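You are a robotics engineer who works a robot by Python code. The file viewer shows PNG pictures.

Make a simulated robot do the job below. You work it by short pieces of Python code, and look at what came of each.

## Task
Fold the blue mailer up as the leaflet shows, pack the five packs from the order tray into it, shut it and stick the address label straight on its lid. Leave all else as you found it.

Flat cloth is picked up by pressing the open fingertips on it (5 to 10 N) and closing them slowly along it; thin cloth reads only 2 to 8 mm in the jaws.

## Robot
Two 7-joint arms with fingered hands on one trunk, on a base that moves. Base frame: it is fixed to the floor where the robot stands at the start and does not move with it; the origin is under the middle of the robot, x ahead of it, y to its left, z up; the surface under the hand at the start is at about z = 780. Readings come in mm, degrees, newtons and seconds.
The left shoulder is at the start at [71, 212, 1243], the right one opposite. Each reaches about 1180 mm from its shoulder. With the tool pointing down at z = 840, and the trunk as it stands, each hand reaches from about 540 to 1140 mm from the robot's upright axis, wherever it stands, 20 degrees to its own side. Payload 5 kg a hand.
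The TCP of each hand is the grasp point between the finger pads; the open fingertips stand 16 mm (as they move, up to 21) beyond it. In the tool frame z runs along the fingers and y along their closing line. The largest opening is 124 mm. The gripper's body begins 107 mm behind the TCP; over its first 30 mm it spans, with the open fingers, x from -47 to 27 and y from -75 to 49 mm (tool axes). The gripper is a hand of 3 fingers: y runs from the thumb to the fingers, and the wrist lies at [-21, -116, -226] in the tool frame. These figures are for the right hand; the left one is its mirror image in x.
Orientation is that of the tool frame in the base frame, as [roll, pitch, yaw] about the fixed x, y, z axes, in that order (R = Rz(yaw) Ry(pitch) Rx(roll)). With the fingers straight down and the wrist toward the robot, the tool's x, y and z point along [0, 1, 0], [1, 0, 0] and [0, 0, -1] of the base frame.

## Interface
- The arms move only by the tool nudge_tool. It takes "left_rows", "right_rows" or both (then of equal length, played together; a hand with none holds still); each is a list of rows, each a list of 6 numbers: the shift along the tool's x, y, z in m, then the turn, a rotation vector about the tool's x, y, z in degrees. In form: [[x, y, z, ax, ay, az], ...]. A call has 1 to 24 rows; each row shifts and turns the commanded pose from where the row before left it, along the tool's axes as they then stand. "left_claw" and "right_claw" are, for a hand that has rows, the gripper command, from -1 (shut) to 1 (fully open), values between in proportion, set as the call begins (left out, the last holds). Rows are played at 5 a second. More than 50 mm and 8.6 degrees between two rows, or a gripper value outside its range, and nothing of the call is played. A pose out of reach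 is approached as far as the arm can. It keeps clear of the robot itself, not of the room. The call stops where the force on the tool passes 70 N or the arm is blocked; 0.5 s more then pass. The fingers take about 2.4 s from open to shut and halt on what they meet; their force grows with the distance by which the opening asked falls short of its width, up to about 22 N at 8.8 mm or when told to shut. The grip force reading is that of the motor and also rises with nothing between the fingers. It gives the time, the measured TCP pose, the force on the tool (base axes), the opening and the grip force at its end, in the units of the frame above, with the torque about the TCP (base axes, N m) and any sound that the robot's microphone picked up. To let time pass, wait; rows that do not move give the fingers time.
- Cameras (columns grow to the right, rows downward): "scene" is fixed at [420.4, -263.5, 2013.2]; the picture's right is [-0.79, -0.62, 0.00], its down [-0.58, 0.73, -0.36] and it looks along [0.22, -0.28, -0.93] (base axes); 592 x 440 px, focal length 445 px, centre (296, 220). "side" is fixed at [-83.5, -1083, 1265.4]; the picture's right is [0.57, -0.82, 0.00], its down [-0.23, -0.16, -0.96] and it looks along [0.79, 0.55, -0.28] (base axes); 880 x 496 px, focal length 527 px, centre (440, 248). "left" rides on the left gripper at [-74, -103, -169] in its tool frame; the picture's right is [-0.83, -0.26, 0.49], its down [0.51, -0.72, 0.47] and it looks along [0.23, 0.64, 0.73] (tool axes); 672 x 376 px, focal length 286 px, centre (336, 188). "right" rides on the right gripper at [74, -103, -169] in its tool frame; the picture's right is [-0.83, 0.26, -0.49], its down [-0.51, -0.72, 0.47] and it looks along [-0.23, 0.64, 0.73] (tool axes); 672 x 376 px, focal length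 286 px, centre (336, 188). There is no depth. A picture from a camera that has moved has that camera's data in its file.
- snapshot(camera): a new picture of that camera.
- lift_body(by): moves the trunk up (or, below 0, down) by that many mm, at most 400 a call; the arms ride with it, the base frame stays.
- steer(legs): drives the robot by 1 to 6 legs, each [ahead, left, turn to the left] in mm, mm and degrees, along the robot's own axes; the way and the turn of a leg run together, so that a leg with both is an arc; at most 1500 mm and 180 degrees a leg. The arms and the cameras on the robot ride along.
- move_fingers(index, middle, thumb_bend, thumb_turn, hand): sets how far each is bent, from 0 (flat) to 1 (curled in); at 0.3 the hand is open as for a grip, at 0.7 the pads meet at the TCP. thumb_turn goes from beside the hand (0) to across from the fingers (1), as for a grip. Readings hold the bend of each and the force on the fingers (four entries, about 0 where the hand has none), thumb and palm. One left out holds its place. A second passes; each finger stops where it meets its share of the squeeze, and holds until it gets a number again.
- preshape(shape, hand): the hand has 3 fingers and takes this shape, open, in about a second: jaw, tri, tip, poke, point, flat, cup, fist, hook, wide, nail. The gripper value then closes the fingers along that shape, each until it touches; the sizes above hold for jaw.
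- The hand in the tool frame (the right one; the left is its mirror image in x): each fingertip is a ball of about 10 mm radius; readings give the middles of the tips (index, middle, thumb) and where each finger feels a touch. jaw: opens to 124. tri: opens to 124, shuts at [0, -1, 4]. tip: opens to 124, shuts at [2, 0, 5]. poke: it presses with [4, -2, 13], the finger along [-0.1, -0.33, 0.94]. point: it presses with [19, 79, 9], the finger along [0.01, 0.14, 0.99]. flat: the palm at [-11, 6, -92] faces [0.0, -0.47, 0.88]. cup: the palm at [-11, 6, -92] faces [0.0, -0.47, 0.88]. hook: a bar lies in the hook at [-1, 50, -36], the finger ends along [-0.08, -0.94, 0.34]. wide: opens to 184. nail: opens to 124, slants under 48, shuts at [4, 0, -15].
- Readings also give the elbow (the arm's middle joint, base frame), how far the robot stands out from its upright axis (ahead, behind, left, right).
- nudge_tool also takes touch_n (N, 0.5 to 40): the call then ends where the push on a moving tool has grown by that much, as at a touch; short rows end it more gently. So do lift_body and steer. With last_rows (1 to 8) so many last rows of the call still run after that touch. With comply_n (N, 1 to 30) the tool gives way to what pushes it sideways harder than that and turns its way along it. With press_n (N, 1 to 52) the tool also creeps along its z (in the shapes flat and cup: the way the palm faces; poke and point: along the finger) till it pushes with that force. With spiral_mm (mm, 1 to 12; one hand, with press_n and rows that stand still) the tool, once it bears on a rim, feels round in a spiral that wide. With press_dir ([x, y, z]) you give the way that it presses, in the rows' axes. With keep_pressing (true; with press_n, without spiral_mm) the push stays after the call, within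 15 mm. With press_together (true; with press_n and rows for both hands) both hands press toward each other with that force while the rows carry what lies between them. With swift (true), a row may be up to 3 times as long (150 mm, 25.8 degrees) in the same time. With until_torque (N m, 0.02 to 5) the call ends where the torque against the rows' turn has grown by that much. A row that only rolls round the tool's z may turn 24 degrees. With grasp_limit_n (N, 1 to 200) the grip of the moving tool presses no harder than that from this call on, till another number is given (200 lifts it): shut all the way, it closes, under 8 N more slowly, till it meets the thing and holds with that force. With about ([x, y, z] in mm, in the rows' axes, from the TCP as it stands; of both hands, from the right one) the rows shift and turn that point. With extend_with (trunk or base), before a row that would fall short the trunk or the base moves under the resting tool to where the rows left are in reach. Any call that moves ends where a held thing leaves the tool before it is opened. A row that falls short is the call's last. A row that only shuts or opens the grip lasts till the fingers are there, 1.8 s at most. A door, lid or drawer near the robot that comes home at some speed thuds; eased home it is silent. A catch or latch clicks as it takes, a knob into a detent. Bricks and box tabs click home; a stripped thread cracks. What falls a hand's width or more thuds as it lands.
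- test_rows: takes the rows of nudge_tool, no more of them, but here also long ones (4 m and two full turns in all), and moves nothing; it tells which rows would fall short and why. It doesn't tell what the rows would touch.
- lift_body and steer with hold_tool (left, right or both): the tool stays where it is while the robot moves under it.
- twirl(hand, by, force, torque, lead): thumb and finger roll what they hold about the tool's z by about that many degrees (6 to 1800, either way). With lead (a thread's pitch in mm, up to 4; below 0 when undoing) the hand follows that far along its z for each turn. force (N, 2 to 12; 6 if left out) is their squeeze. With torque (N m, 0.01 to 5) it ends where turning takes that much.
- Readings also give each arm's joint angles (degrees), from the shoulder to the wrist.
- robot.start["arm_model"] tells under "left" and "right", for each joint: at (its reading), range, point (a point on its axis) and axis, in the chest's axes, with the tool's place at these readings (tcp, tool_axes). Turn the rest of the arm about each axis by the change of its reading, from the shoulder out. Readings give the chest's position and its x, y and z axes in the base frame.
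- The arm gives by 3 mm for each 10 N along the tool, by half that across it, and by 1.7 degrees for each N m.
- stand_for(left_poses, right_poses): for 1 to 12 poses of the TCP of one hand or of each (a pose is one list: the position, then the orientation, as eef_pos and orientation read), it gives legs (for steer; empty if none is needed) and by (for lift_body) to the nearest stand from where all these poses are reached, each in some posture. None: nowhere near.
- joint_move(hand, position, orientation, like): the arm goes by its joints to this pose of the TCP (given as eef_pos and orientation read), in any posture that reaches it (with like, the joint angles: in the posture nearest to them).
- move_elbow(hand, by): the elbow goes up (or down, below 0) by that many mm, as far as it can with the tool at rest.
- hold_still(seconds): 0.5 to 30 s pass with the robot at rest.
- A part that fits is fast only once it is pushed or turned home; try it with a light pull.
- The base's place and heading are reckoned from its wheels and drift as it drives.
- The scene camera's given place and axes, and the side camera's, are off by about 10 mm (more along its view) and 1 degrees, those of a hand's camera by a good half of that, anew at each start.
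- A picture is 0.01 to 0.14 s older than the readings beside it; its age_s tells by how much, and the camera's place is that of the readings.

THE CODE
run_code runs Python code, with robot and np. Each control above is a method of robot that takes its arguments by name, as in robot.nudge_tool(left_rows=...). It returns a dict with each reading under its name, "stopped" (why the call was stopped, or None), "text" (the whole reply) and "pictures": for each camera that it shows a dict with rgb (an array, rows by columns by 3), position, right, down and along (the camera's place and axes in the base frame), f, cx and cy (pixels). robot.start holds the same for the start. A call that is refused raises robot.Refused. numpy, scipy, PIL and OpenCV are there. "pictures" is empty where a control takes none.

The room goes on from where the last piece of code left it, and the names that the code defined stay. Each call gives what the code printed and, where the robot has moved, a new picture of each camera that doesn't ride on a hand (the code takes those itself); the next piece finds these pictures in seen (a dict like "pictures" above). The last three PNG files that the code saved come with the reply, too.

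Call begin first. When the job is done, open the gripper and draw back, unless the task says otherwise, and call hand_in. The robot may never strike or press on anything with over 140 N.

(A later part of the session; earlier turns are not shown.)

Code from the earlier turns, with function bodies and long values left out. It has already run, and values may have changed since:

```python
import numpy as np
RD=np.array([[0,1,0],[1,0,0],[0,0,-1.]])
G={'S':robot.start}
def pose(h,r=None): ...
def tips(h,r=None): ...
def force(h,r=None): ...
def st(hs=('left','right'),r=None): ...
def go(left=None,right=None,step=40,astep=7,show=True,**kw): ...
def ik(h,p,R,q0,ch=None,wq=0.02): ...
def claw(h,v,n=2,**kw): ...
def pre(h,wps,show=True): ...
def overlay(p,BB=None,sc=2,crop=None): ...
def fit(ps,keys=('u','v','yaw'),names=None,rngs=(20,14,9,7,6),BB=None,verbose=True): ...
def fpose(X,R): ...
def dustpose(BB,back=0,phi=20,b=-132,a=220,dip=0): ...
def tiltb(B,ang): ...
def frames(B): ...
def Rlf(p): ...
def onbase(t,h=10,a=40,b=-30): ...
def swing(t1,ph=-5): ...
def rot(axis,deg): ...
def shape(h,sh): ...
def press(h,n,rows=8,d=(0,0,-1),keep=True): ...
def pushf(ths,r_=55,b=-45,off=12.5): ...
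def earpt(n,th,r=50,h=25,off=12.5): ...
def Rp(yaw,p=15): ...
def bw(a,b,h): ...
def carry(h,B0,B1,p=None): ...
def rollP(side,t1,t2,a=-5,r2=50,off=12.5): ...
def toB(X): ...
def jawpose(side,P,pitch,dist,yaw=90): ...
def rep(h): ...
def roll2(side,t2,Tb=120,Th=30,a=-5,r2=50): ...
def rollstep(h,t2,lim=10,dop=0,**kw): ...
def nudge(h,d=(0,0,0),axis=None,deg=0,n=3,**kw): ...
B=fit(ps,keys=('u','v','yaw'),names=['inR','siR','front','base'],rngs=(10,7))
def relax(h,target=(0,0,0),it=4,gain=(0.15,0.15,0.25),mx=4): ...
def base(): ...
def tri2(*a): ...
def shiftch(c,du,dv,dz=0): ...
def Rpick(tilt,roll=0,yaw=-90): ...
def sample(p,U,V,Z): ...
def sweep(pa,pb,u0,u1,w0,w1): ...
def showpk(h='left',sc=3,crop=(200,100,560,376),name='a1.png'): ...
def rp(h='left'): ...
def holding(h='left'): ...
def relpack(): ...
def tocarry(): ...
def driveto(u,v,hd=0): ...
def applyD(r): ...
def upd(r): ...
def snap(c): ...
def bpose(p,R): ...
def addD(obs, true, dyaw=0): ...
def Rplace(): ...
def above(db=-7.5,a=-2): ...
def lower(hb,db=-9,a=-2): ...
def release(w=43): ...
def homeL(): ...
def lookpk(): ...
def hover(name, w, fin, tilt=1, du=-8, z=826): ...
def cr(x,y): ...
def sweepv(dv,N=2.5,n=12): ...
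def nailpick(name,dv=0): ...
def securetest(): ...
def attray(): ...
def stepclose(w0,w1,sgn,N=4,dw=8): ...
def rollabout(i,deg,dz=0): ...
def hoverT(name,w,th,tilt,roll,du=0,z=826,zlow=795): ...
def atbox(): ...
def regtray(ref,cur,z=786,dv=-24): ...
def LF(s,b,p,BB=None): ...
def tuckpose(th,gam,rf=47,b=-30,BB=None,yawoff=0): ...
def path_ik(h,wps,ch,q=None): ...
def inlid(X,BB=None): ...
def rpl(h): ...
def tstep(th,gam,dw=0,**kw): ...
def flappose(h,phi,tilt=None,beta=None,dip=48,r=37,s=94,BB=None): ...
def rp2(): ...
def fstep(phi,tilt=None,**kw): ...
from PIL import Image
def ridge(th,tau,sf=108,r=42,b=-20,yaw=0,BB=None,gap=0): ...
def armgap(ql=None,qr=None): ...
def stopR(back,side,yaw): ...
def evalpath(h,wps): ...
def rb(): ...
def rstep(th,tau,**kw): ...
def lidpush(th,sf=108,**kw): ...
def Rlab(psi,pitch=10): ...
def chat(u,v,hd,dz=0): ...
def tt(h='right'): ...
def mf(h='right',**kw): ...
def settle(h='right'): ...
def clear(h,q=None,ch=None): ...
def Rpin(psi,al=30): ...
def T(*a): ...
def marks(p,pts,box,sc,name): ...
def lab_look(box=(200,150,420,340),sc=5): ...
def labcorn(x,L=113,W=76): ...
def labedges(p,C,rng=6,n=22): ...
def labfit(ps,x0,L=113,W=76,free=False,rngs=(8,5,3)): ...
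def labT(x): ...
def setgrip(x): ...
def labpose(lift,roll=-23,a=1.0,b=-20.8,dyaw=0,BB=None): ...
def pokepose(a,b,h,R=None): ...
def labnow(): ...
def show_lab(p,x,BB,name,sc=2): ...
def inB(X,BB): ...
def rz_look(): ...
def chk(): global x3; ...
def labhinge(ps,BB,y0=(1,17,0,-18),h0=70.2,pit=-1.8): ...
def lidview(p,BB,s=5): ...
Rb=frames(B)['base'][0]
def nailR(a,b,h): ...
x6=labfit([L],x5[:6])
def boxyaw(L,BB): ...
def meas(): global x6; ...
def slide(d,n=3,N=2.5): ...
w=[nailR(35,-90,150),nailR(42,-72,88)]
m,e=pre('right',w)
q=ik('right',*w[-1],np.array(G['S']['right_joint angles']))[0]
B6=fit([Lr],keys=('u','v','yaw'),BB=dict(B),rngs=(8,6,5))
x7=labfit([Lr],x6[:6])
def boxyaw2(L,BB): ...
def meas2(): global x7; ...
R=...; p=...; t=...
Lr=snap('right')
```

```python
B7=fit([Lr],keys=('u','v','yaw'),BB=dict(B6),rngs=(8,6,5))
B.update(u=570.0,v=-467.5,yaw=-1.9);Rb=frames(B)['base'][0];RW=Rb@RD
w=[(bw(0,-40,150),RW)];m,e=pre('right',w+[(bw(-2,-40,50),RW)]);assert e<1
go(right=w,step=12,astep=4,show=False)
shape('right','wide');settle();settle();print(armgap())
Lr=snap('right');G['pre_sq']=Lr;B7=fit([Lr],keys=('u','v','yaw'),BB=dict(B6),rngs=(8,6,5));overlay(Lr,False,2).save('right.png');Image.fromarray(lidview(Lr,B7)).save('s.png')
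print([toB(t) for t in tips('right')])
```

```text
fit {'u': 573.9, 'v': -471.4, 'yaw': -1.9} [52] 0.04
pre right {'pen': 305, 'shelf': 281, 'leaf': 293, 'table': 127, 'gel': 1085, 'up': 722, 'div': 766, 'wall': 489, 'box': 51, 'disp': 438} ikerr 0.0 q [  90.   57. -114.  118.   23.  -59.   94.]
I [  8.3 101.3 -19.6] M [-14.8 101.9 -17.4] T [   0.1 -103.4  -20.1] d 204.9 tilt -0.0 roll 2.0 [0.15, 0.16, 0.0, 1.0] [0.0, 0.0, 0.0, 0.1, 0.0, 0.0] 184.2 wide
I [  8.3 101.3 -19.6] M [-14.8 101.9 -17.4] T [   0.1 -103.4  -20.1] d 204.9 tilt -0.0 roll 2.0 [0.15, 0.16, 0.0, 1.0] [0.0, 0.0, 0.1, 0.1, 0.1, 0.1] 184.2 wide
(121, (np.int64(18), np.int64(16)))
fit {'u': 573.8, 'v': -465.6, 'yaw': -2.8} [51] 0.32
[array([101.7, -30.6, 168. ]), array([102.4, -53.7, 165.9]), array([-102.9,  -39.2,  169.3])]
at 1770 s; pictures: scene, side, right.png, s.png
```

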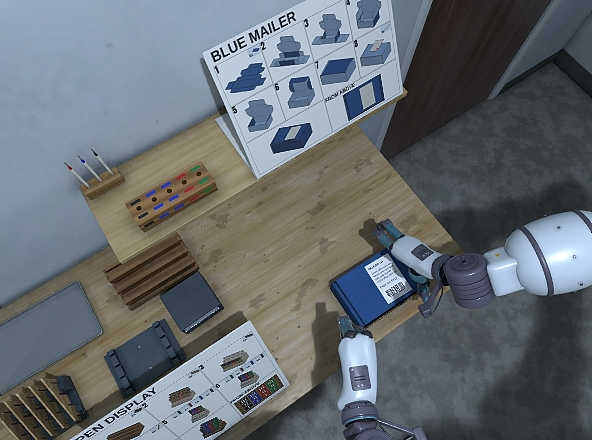

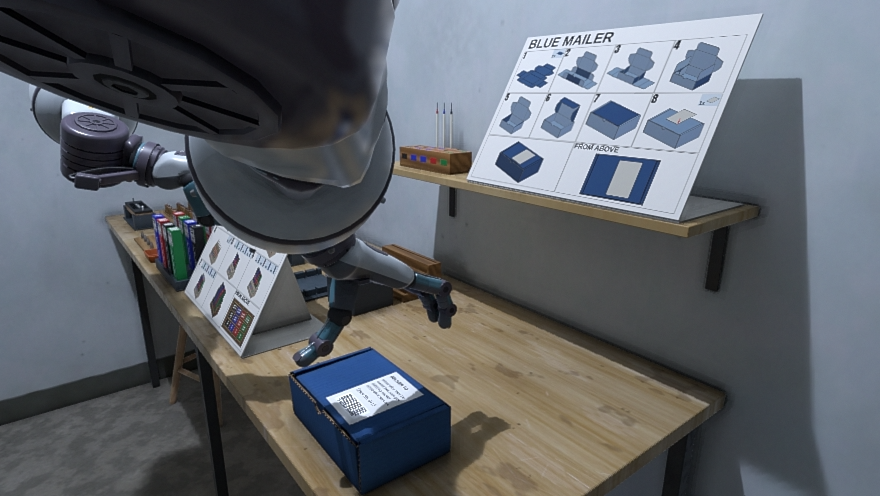

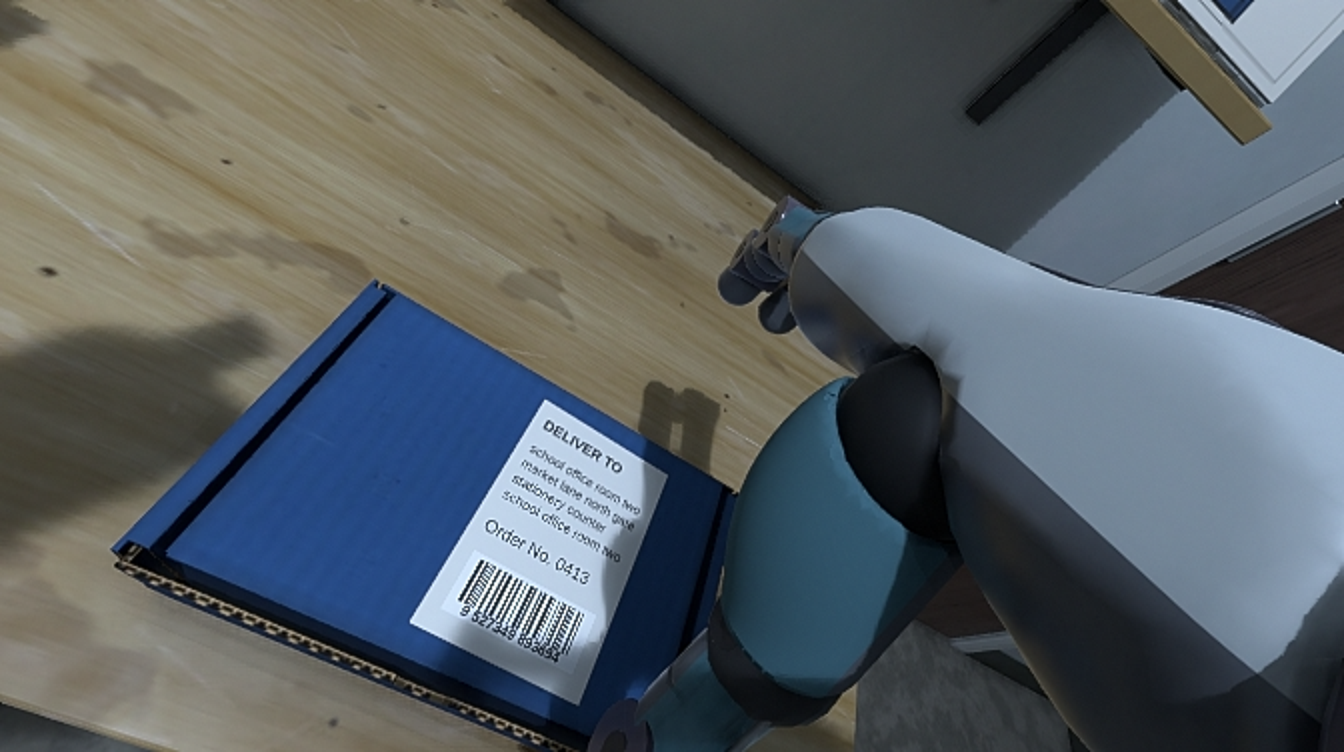

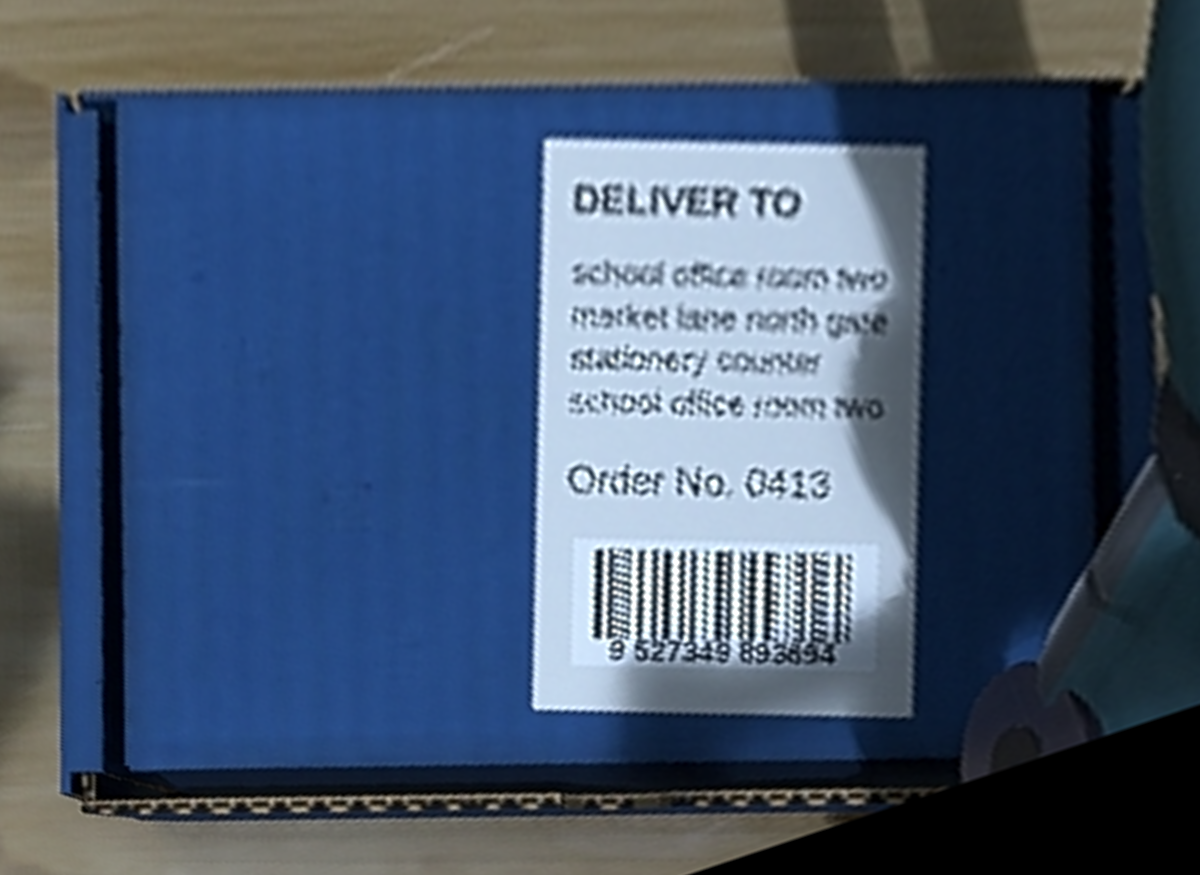

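```python
claw('right',0.82,3,grasp_limit_n=8);tt()
go(right=[(bw(0,-38,85),RW)],step=8,show=False,touch_n=3)
go(right=[(bw(0,-38,48),RW)],step=4,show=False,touch_n=3);print(G['S']['stopped']);rb()
assert not G['S']['stopped']
claw('right',0.3,8);rb();upd(robot.hold_still(seconds=2));rb();print(G['S']['right_grip_force'])
Lr=snap('right');overlay(Lr,False,2).save('right.png');Image.fromarray(lidview(Lr,B7)).save('s.png')
```

```text
I [ 8.7 89.9 -9.5] M [-14.4  90.8 -11.5] T [  0.2 -91.6  -9.1] d 181.7 tilt 0.0 roll 3.0 [0.22, 0.21, 0.0, 1.0] [0.0, 0.0, 0.1, 0.0, 0.1, 0.1] 168.8 wide
None
   l I [-61.6 170.4 280.5] M [-88.8 202.  326.5] T [-95.1 181.1 321.3] F [-0.3 -0.  -0.2] ff [0.0, 0.0, 0.1] w 0.0
   r I [ 93.6 -30.6  60.1] M [ 94.4 -53.9  60.7] T [-94.7 -39.3  60.4] F [-0.3 -0.2  2.4] ff [0.0, 0.1, 1.7] w 167.8
   l I [-61.7 170.4 280.6] M [-88.9 201.9 326.6] T [-95.2 181.1 321.4] F [-1.1  0.6 -0.5] ff [0.0, 0.1, 0.1] w 0.0
   r I [ 82.  -29.9  51. ] M [ 77.2 -52.7  48.9] T [-83.3 -38.3  53.5] F [2.7 0.  4.9] ff [10.3, 1.0, 7.4] w 141.4
   l I [-61.7 170.4 280.7] M [-88.9 201.9 326.7] T [-95.2 181.1 321.5] F [0.3 0.6 0.6] ff [0.1, 0.0, 0.0] w 0.0
   r I [ 82.2 -30.   51.1] M [ 77.4 -52.8  49. ] T [-83.1 -38.1  53.6] F [2.4 0.7 3.6] ff [10.3, 1.0, 7.3] w 141.8
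8.1
at 1783 s; pictures: scene, side, right.png, s.png
```

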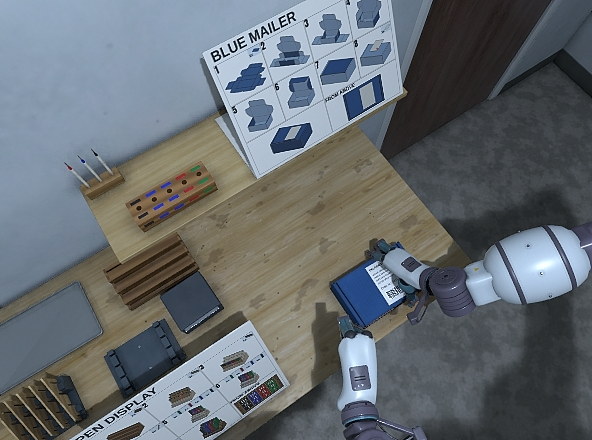

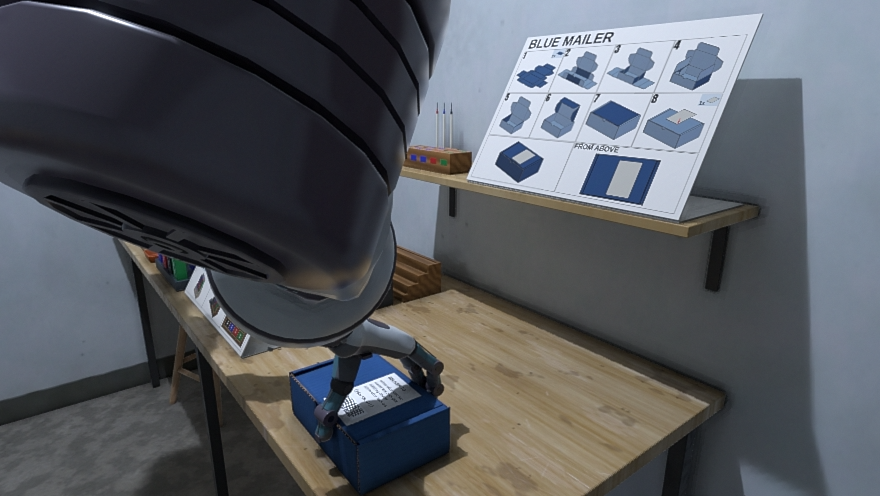

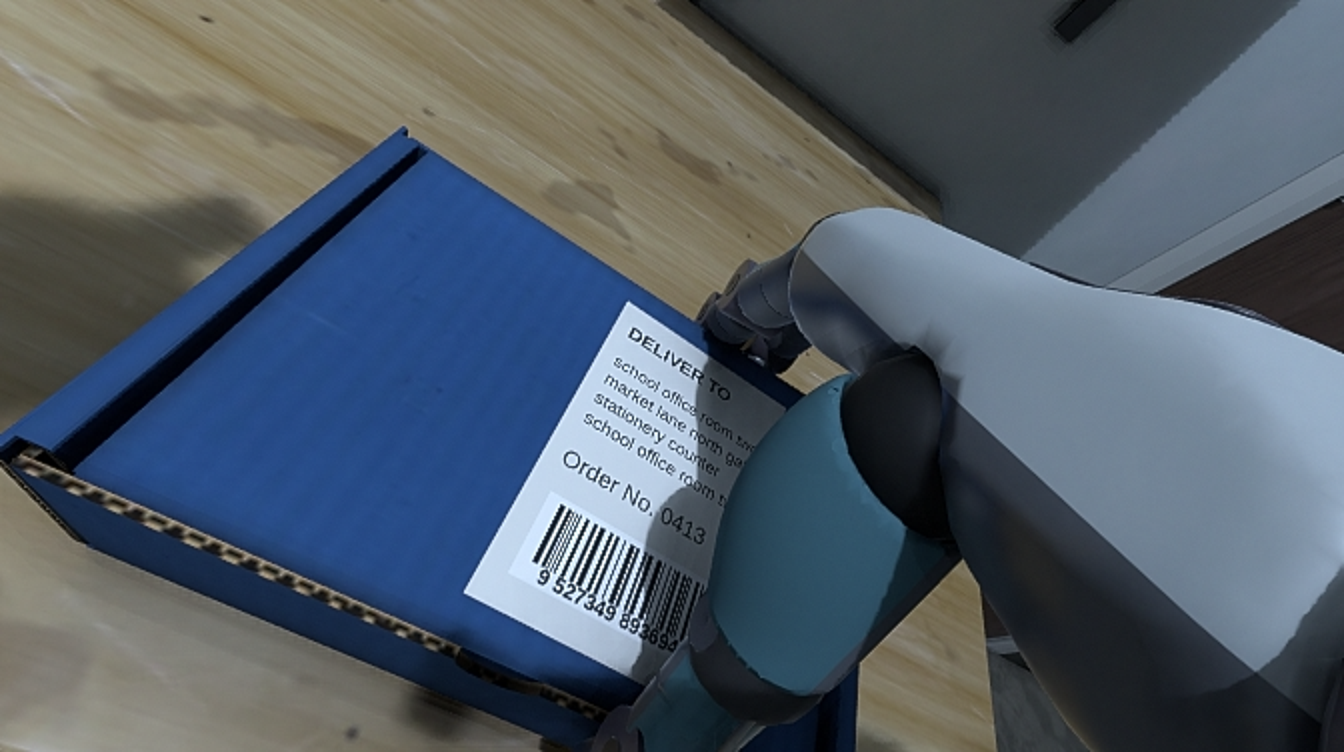

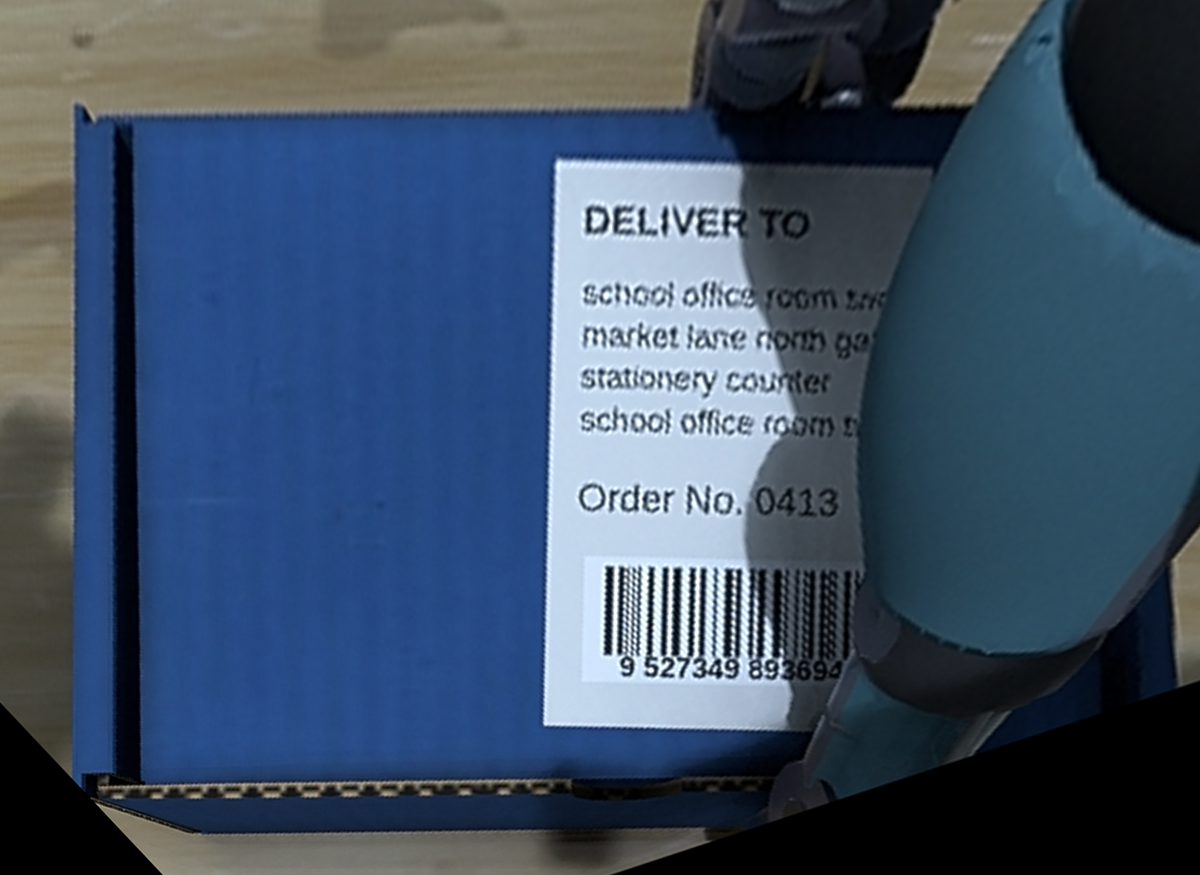

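```python
upd(robot.hold_still(seconds=30));upd(robot.hold_still(seconds=30))
claw('right',0.9,6);rb()
p,R=pose('right');go(right=[(p+[0,0,40],R)],step=5,show=False,touch_n=3);go(right=[(bw(0,-40,150),RW)],step=10,show=False)
upd(robot.hold_still(seconds=10))
Lr=snap('right');B8=fit([Lr],keys=('u','v','yaw'),BB=dict(B7),rngs=(8,6,5));overlay(Lr,False,2).save('right.png');Image.fromarray(lidview(Lr,B8)).save('s.png')
x8=labfit([Lr],x7[:6]);print(inB(labcorn(x8),B8),x8[5]-boxyaw2(Lr,B8)[0]+B6['yaw']-B6['yaw'])
```

```text
l I [-61.8 170.4 280.7] M [-89.  201.9 326.7] T [-95.3 181.1 321.5] F [-0.1 -0.1  0.3] ff [0.1, 0.0, 0.1] w 0.0
   r I [ 98.1 -29.6  66.7] M [ 98.4 -53.2  65.4] T [-98.4 -38.   66.3] F [-1.8 -0.1  1.1] ff [0.0, 0.1, 2.0] w 175.7
  off target right 3.0 0.8
fit {'u': 570.0, 'v': -467.2, 'yaw': -2.0} [65] 0.3
lab [ 568.2 -492.3  854.5    0.2   -1.4   -3.4  113.    76. ] [[18, 0, 5, 22]] 0.02
[[ 56.5  11.4  74. ]
 [ 54.6 -64.6  73.7]
 [-58.4 -61.7  71.1]
 [-56.4  14.3  71.3]] -1.8954076302232568
at 1860 s; pictures: scene, side, right.png, s.png
```

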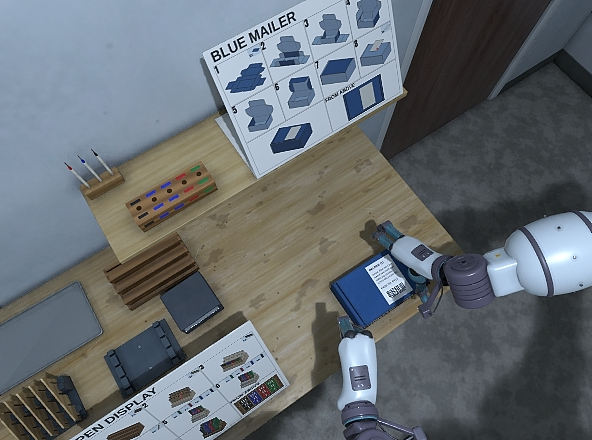

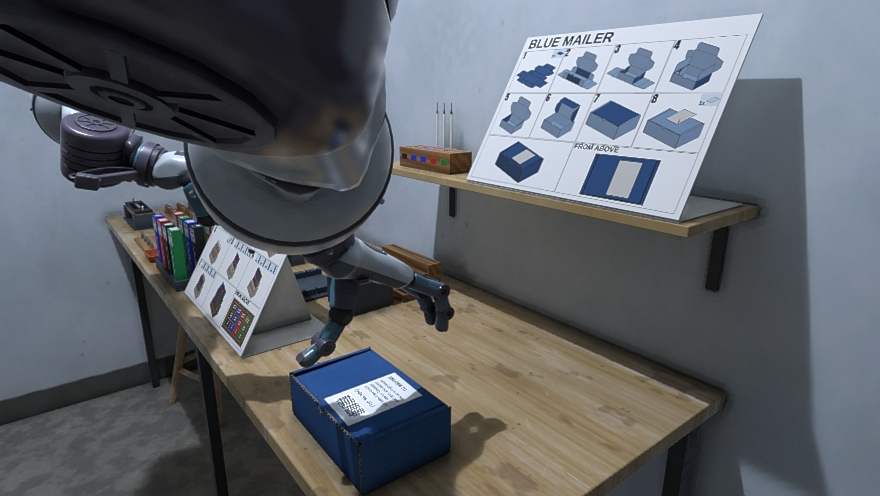

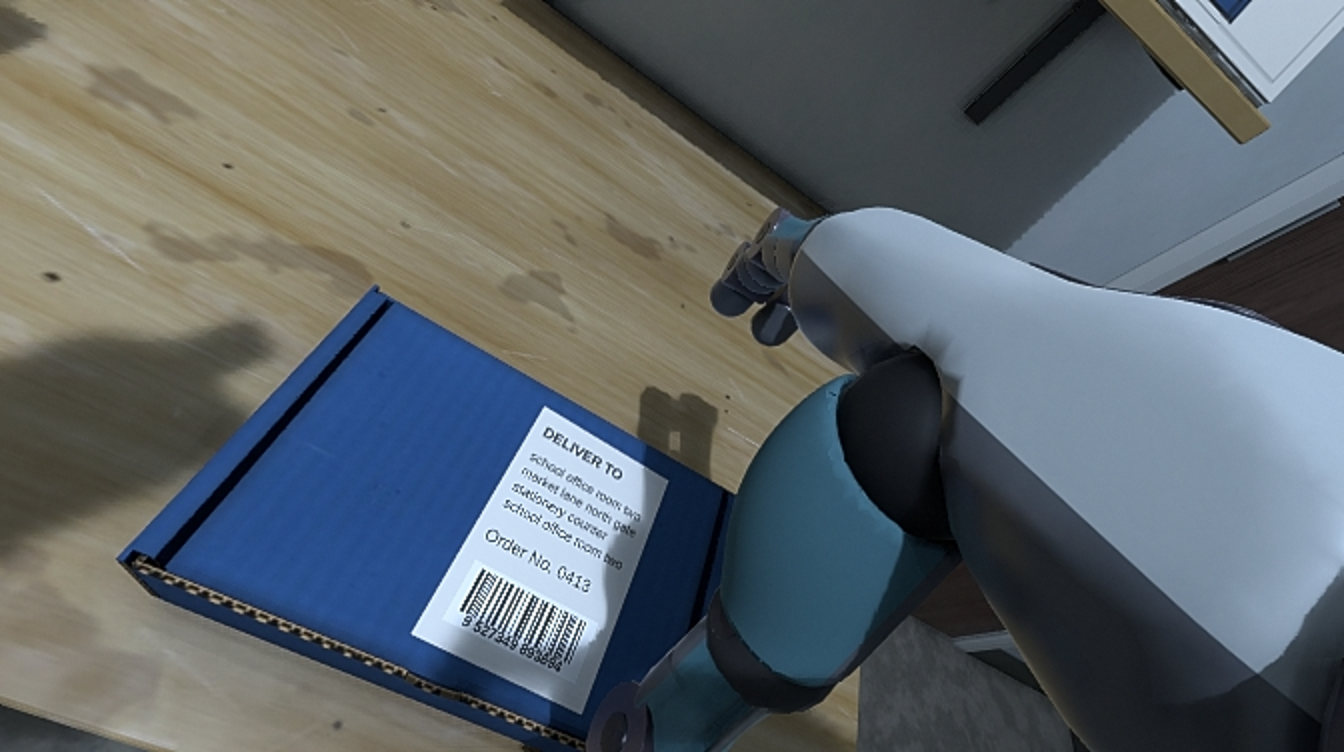

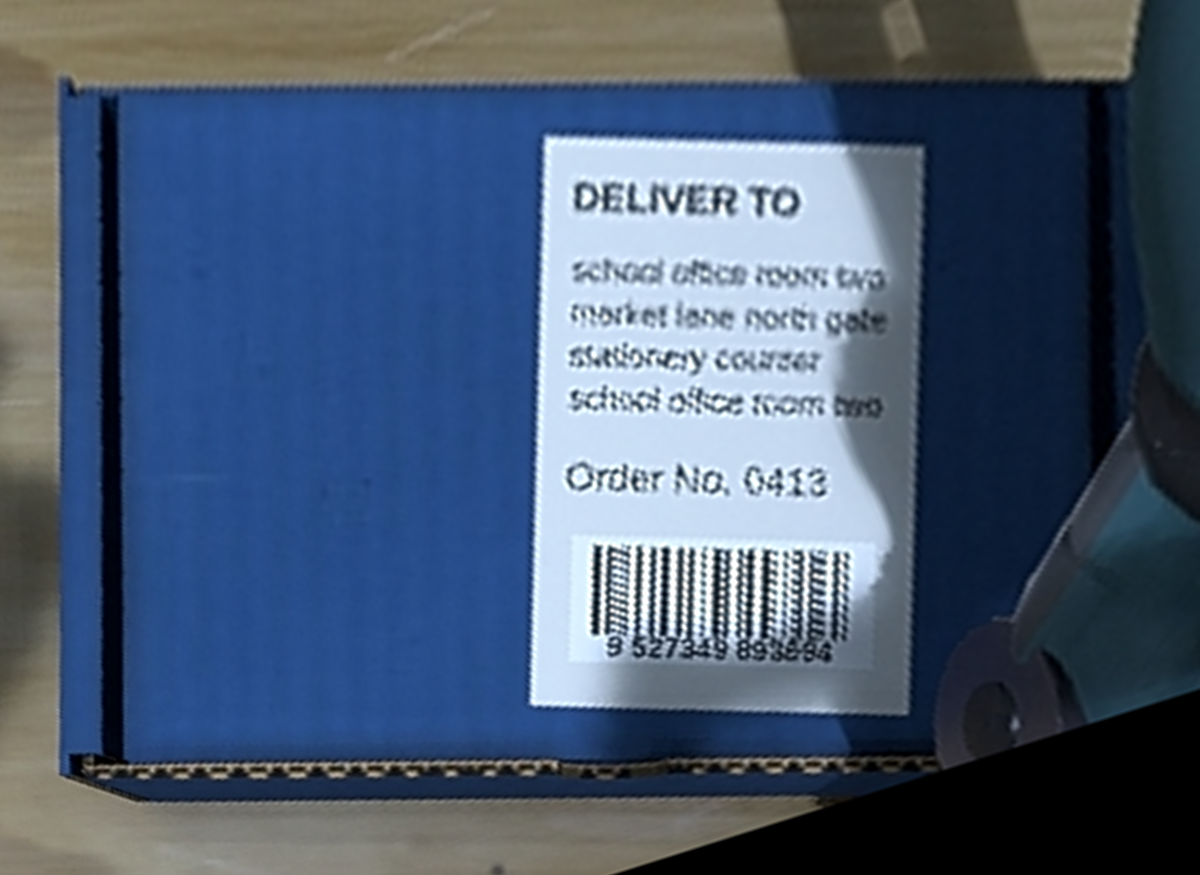

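```python
w=[(bw(-20,-90,260),Rb@Rpin(0,65))];m,e=pre('right',w);assert e<1
go(right=w,step=15,astep=5,show=False,grasp_limit_n=200)
nudge('left',(0,0,2),n=1,grasp_limit_n=200)
shape('right','jaw');shape('left','jaw');upd(robot.hold_still(seconds=2));claw('right',1,3);claw('left',1,3)
print(armgap(),min(clear('left').values()),min(clear('right').values()))
driveto(-300,-300,2.7)
upd(robot.hold_still(seconds=20));st('left');st('right')
for c in('scene','side'):
    a=robot.start['pictures'][c]['rgb'];b=snap(c)['rgb']
    im=np.concatenate([a,b],0 if c=='side' else 1);Image.fromarray(im).resize((int(im.shape[1]*1.4),int(im.shape[0]*1.4)),Image.LANCZOS).save(c+'_cmp.png')
p=snap('side');Image.fromarray(p['rgb'][320:496,270:480]).resize((1050,880),Image.LANCZOS).save('s.png')
```

```text
pre right {'pen': 353, 'shelf': 299, 'leaf': 310, 'table': 253, 'gel': 1129, 'up': 751, 'div': 804, 'wall': 509, 'box': 177, 'disp': 493} ikerr 0.0 q [  96.   76. -109.  139.    3.  -67.   95.]
(164, (np.int64(16), np.int64(16))) 221 252
base [-307.3 -303.5    2.7] None
L p [ 247.1 -294.8 1065.1] y [0.73, -0.38, 0.57] z [0.51, -0.27, -0.82] F [-0.1  0.6  0.2] w 116.8 g 0.0 ff [0.0, 0.0, 0.1, 0.0, 0.1, 0.0] elb [  67.  223. 1376.] q [109, 42, -125, 138, -12, -64, 108]
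R p [ 278.2 -561.2 1043.1] y [0.9, -0.03, 0.43] z [0.43, -0.02, -0.9] F [ 0.4 -0.4  0.6] w 117.6 g 0.1 ff [0.0, 0.0, 0.0, 0.0, 0.0, 0.0] elb [-105. -956. 1320.] q [94, 76, -107, 140, 3, -67, 95]
at 1895 s; pictures: scene, side, scene_cmp.png, side_cmp.png, s.png
```

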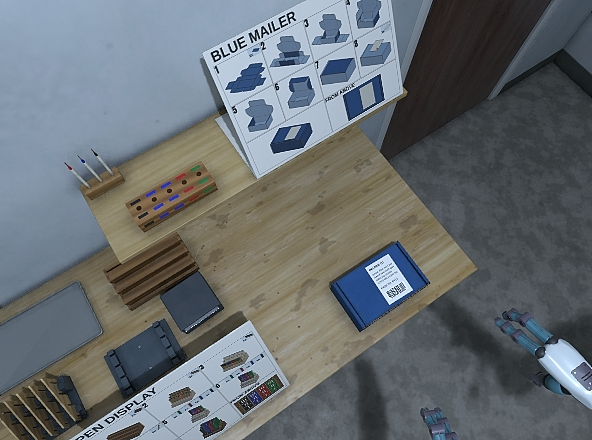

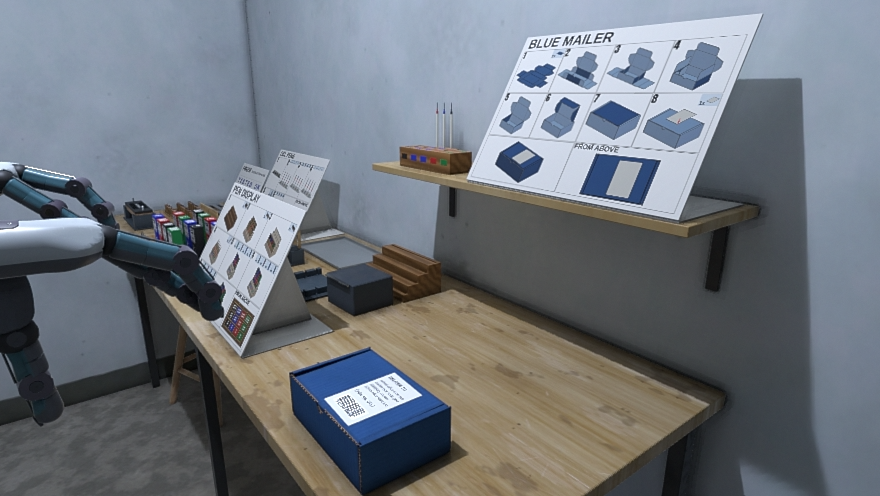

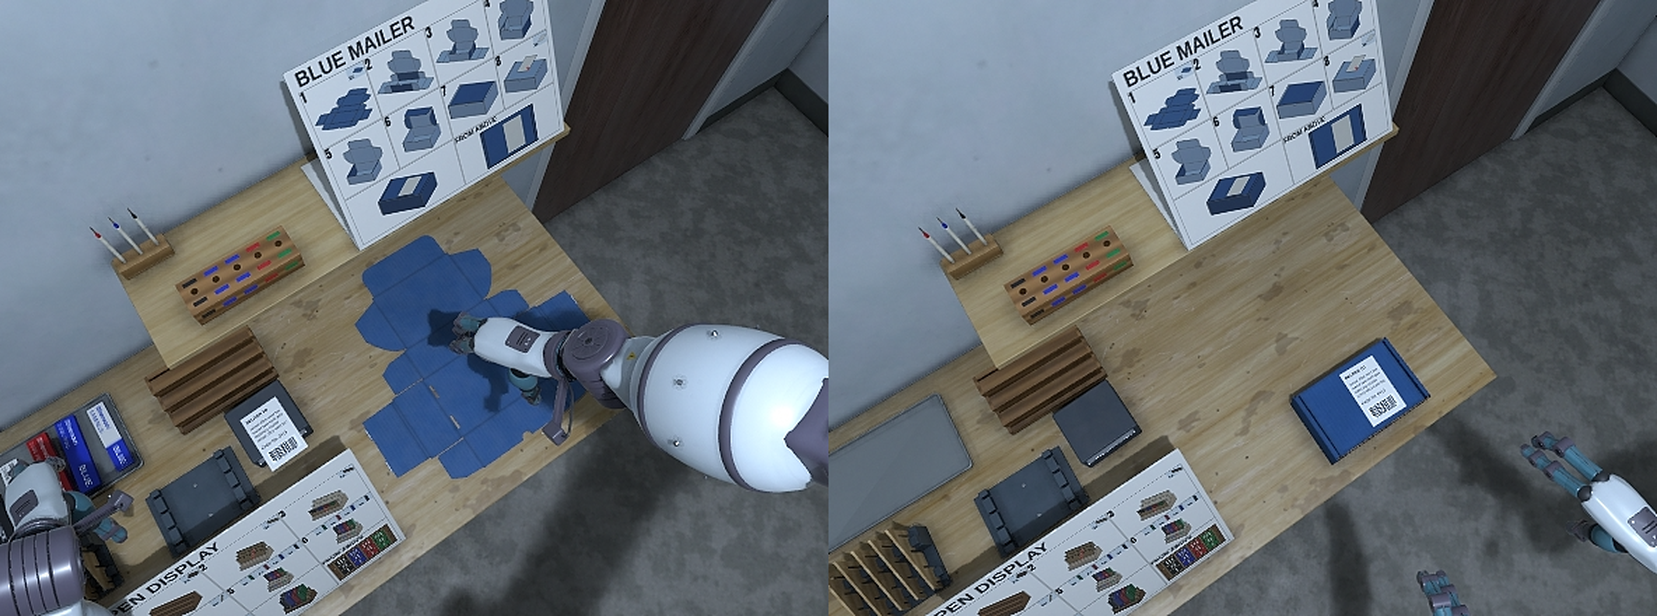

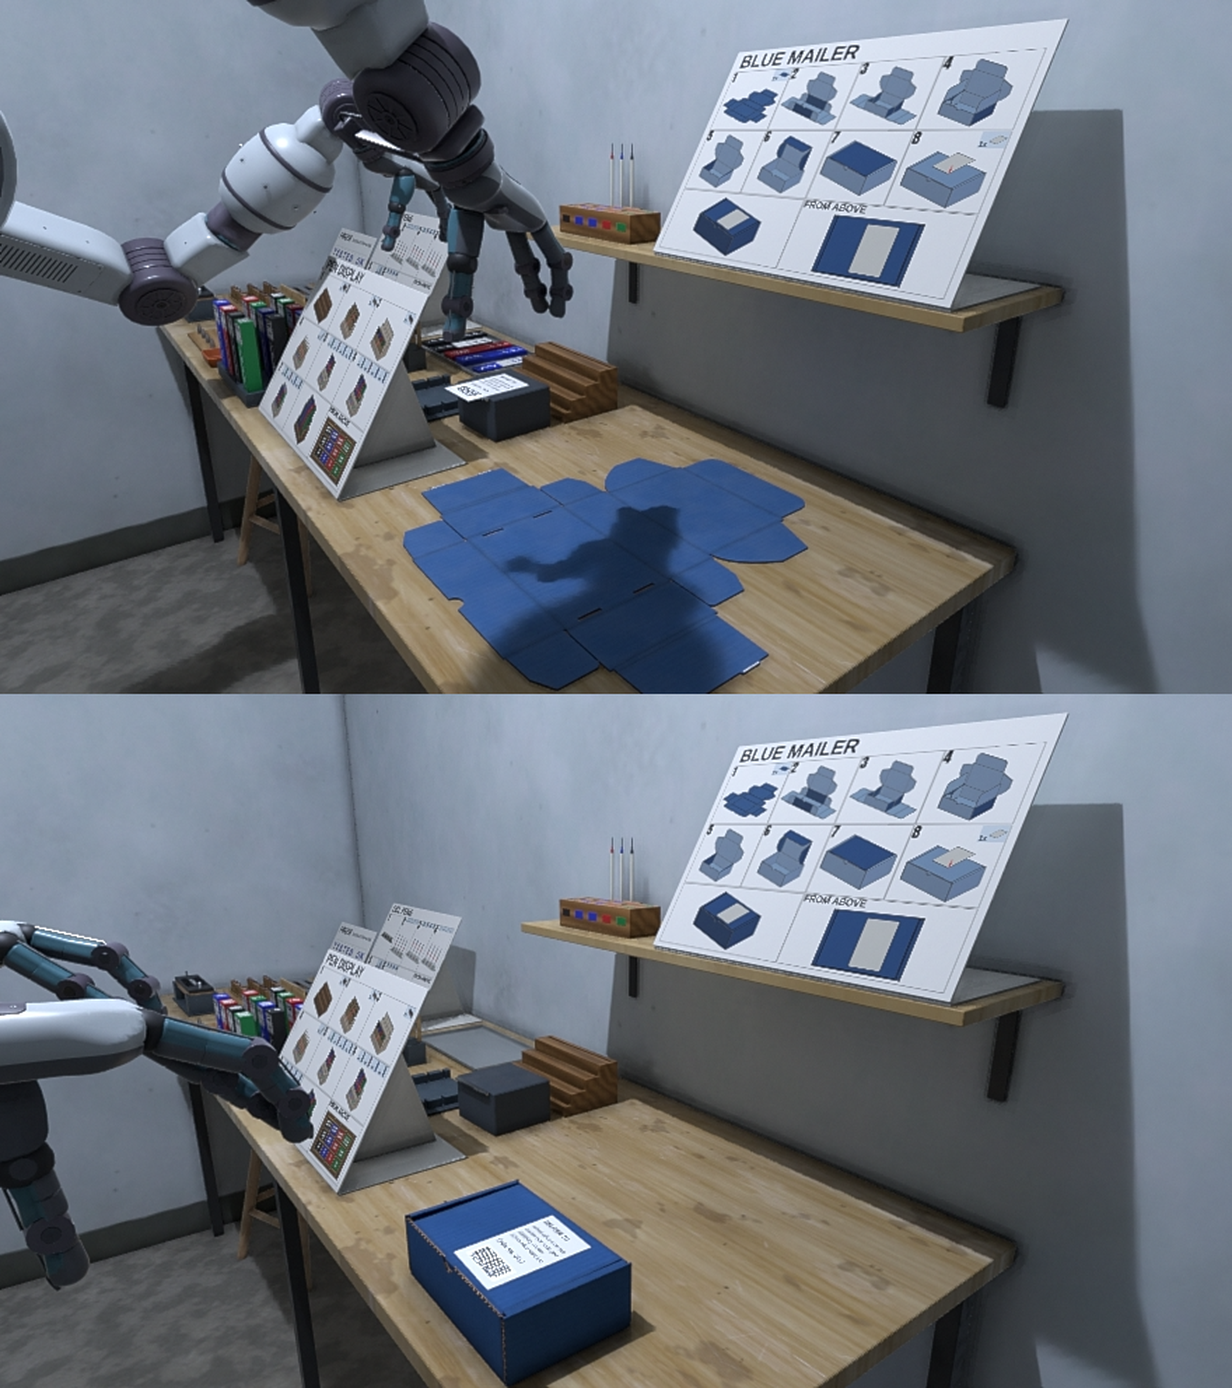

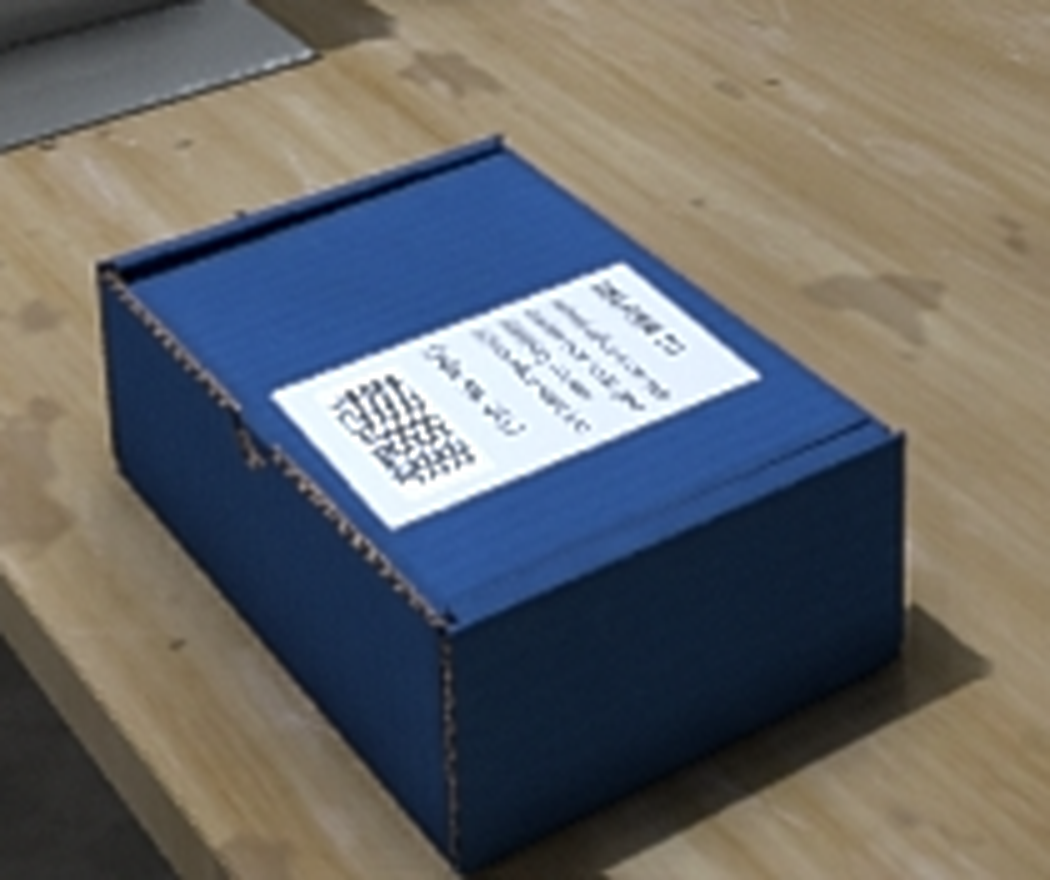

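Request:
hand_in()

```text
Handed in.
```

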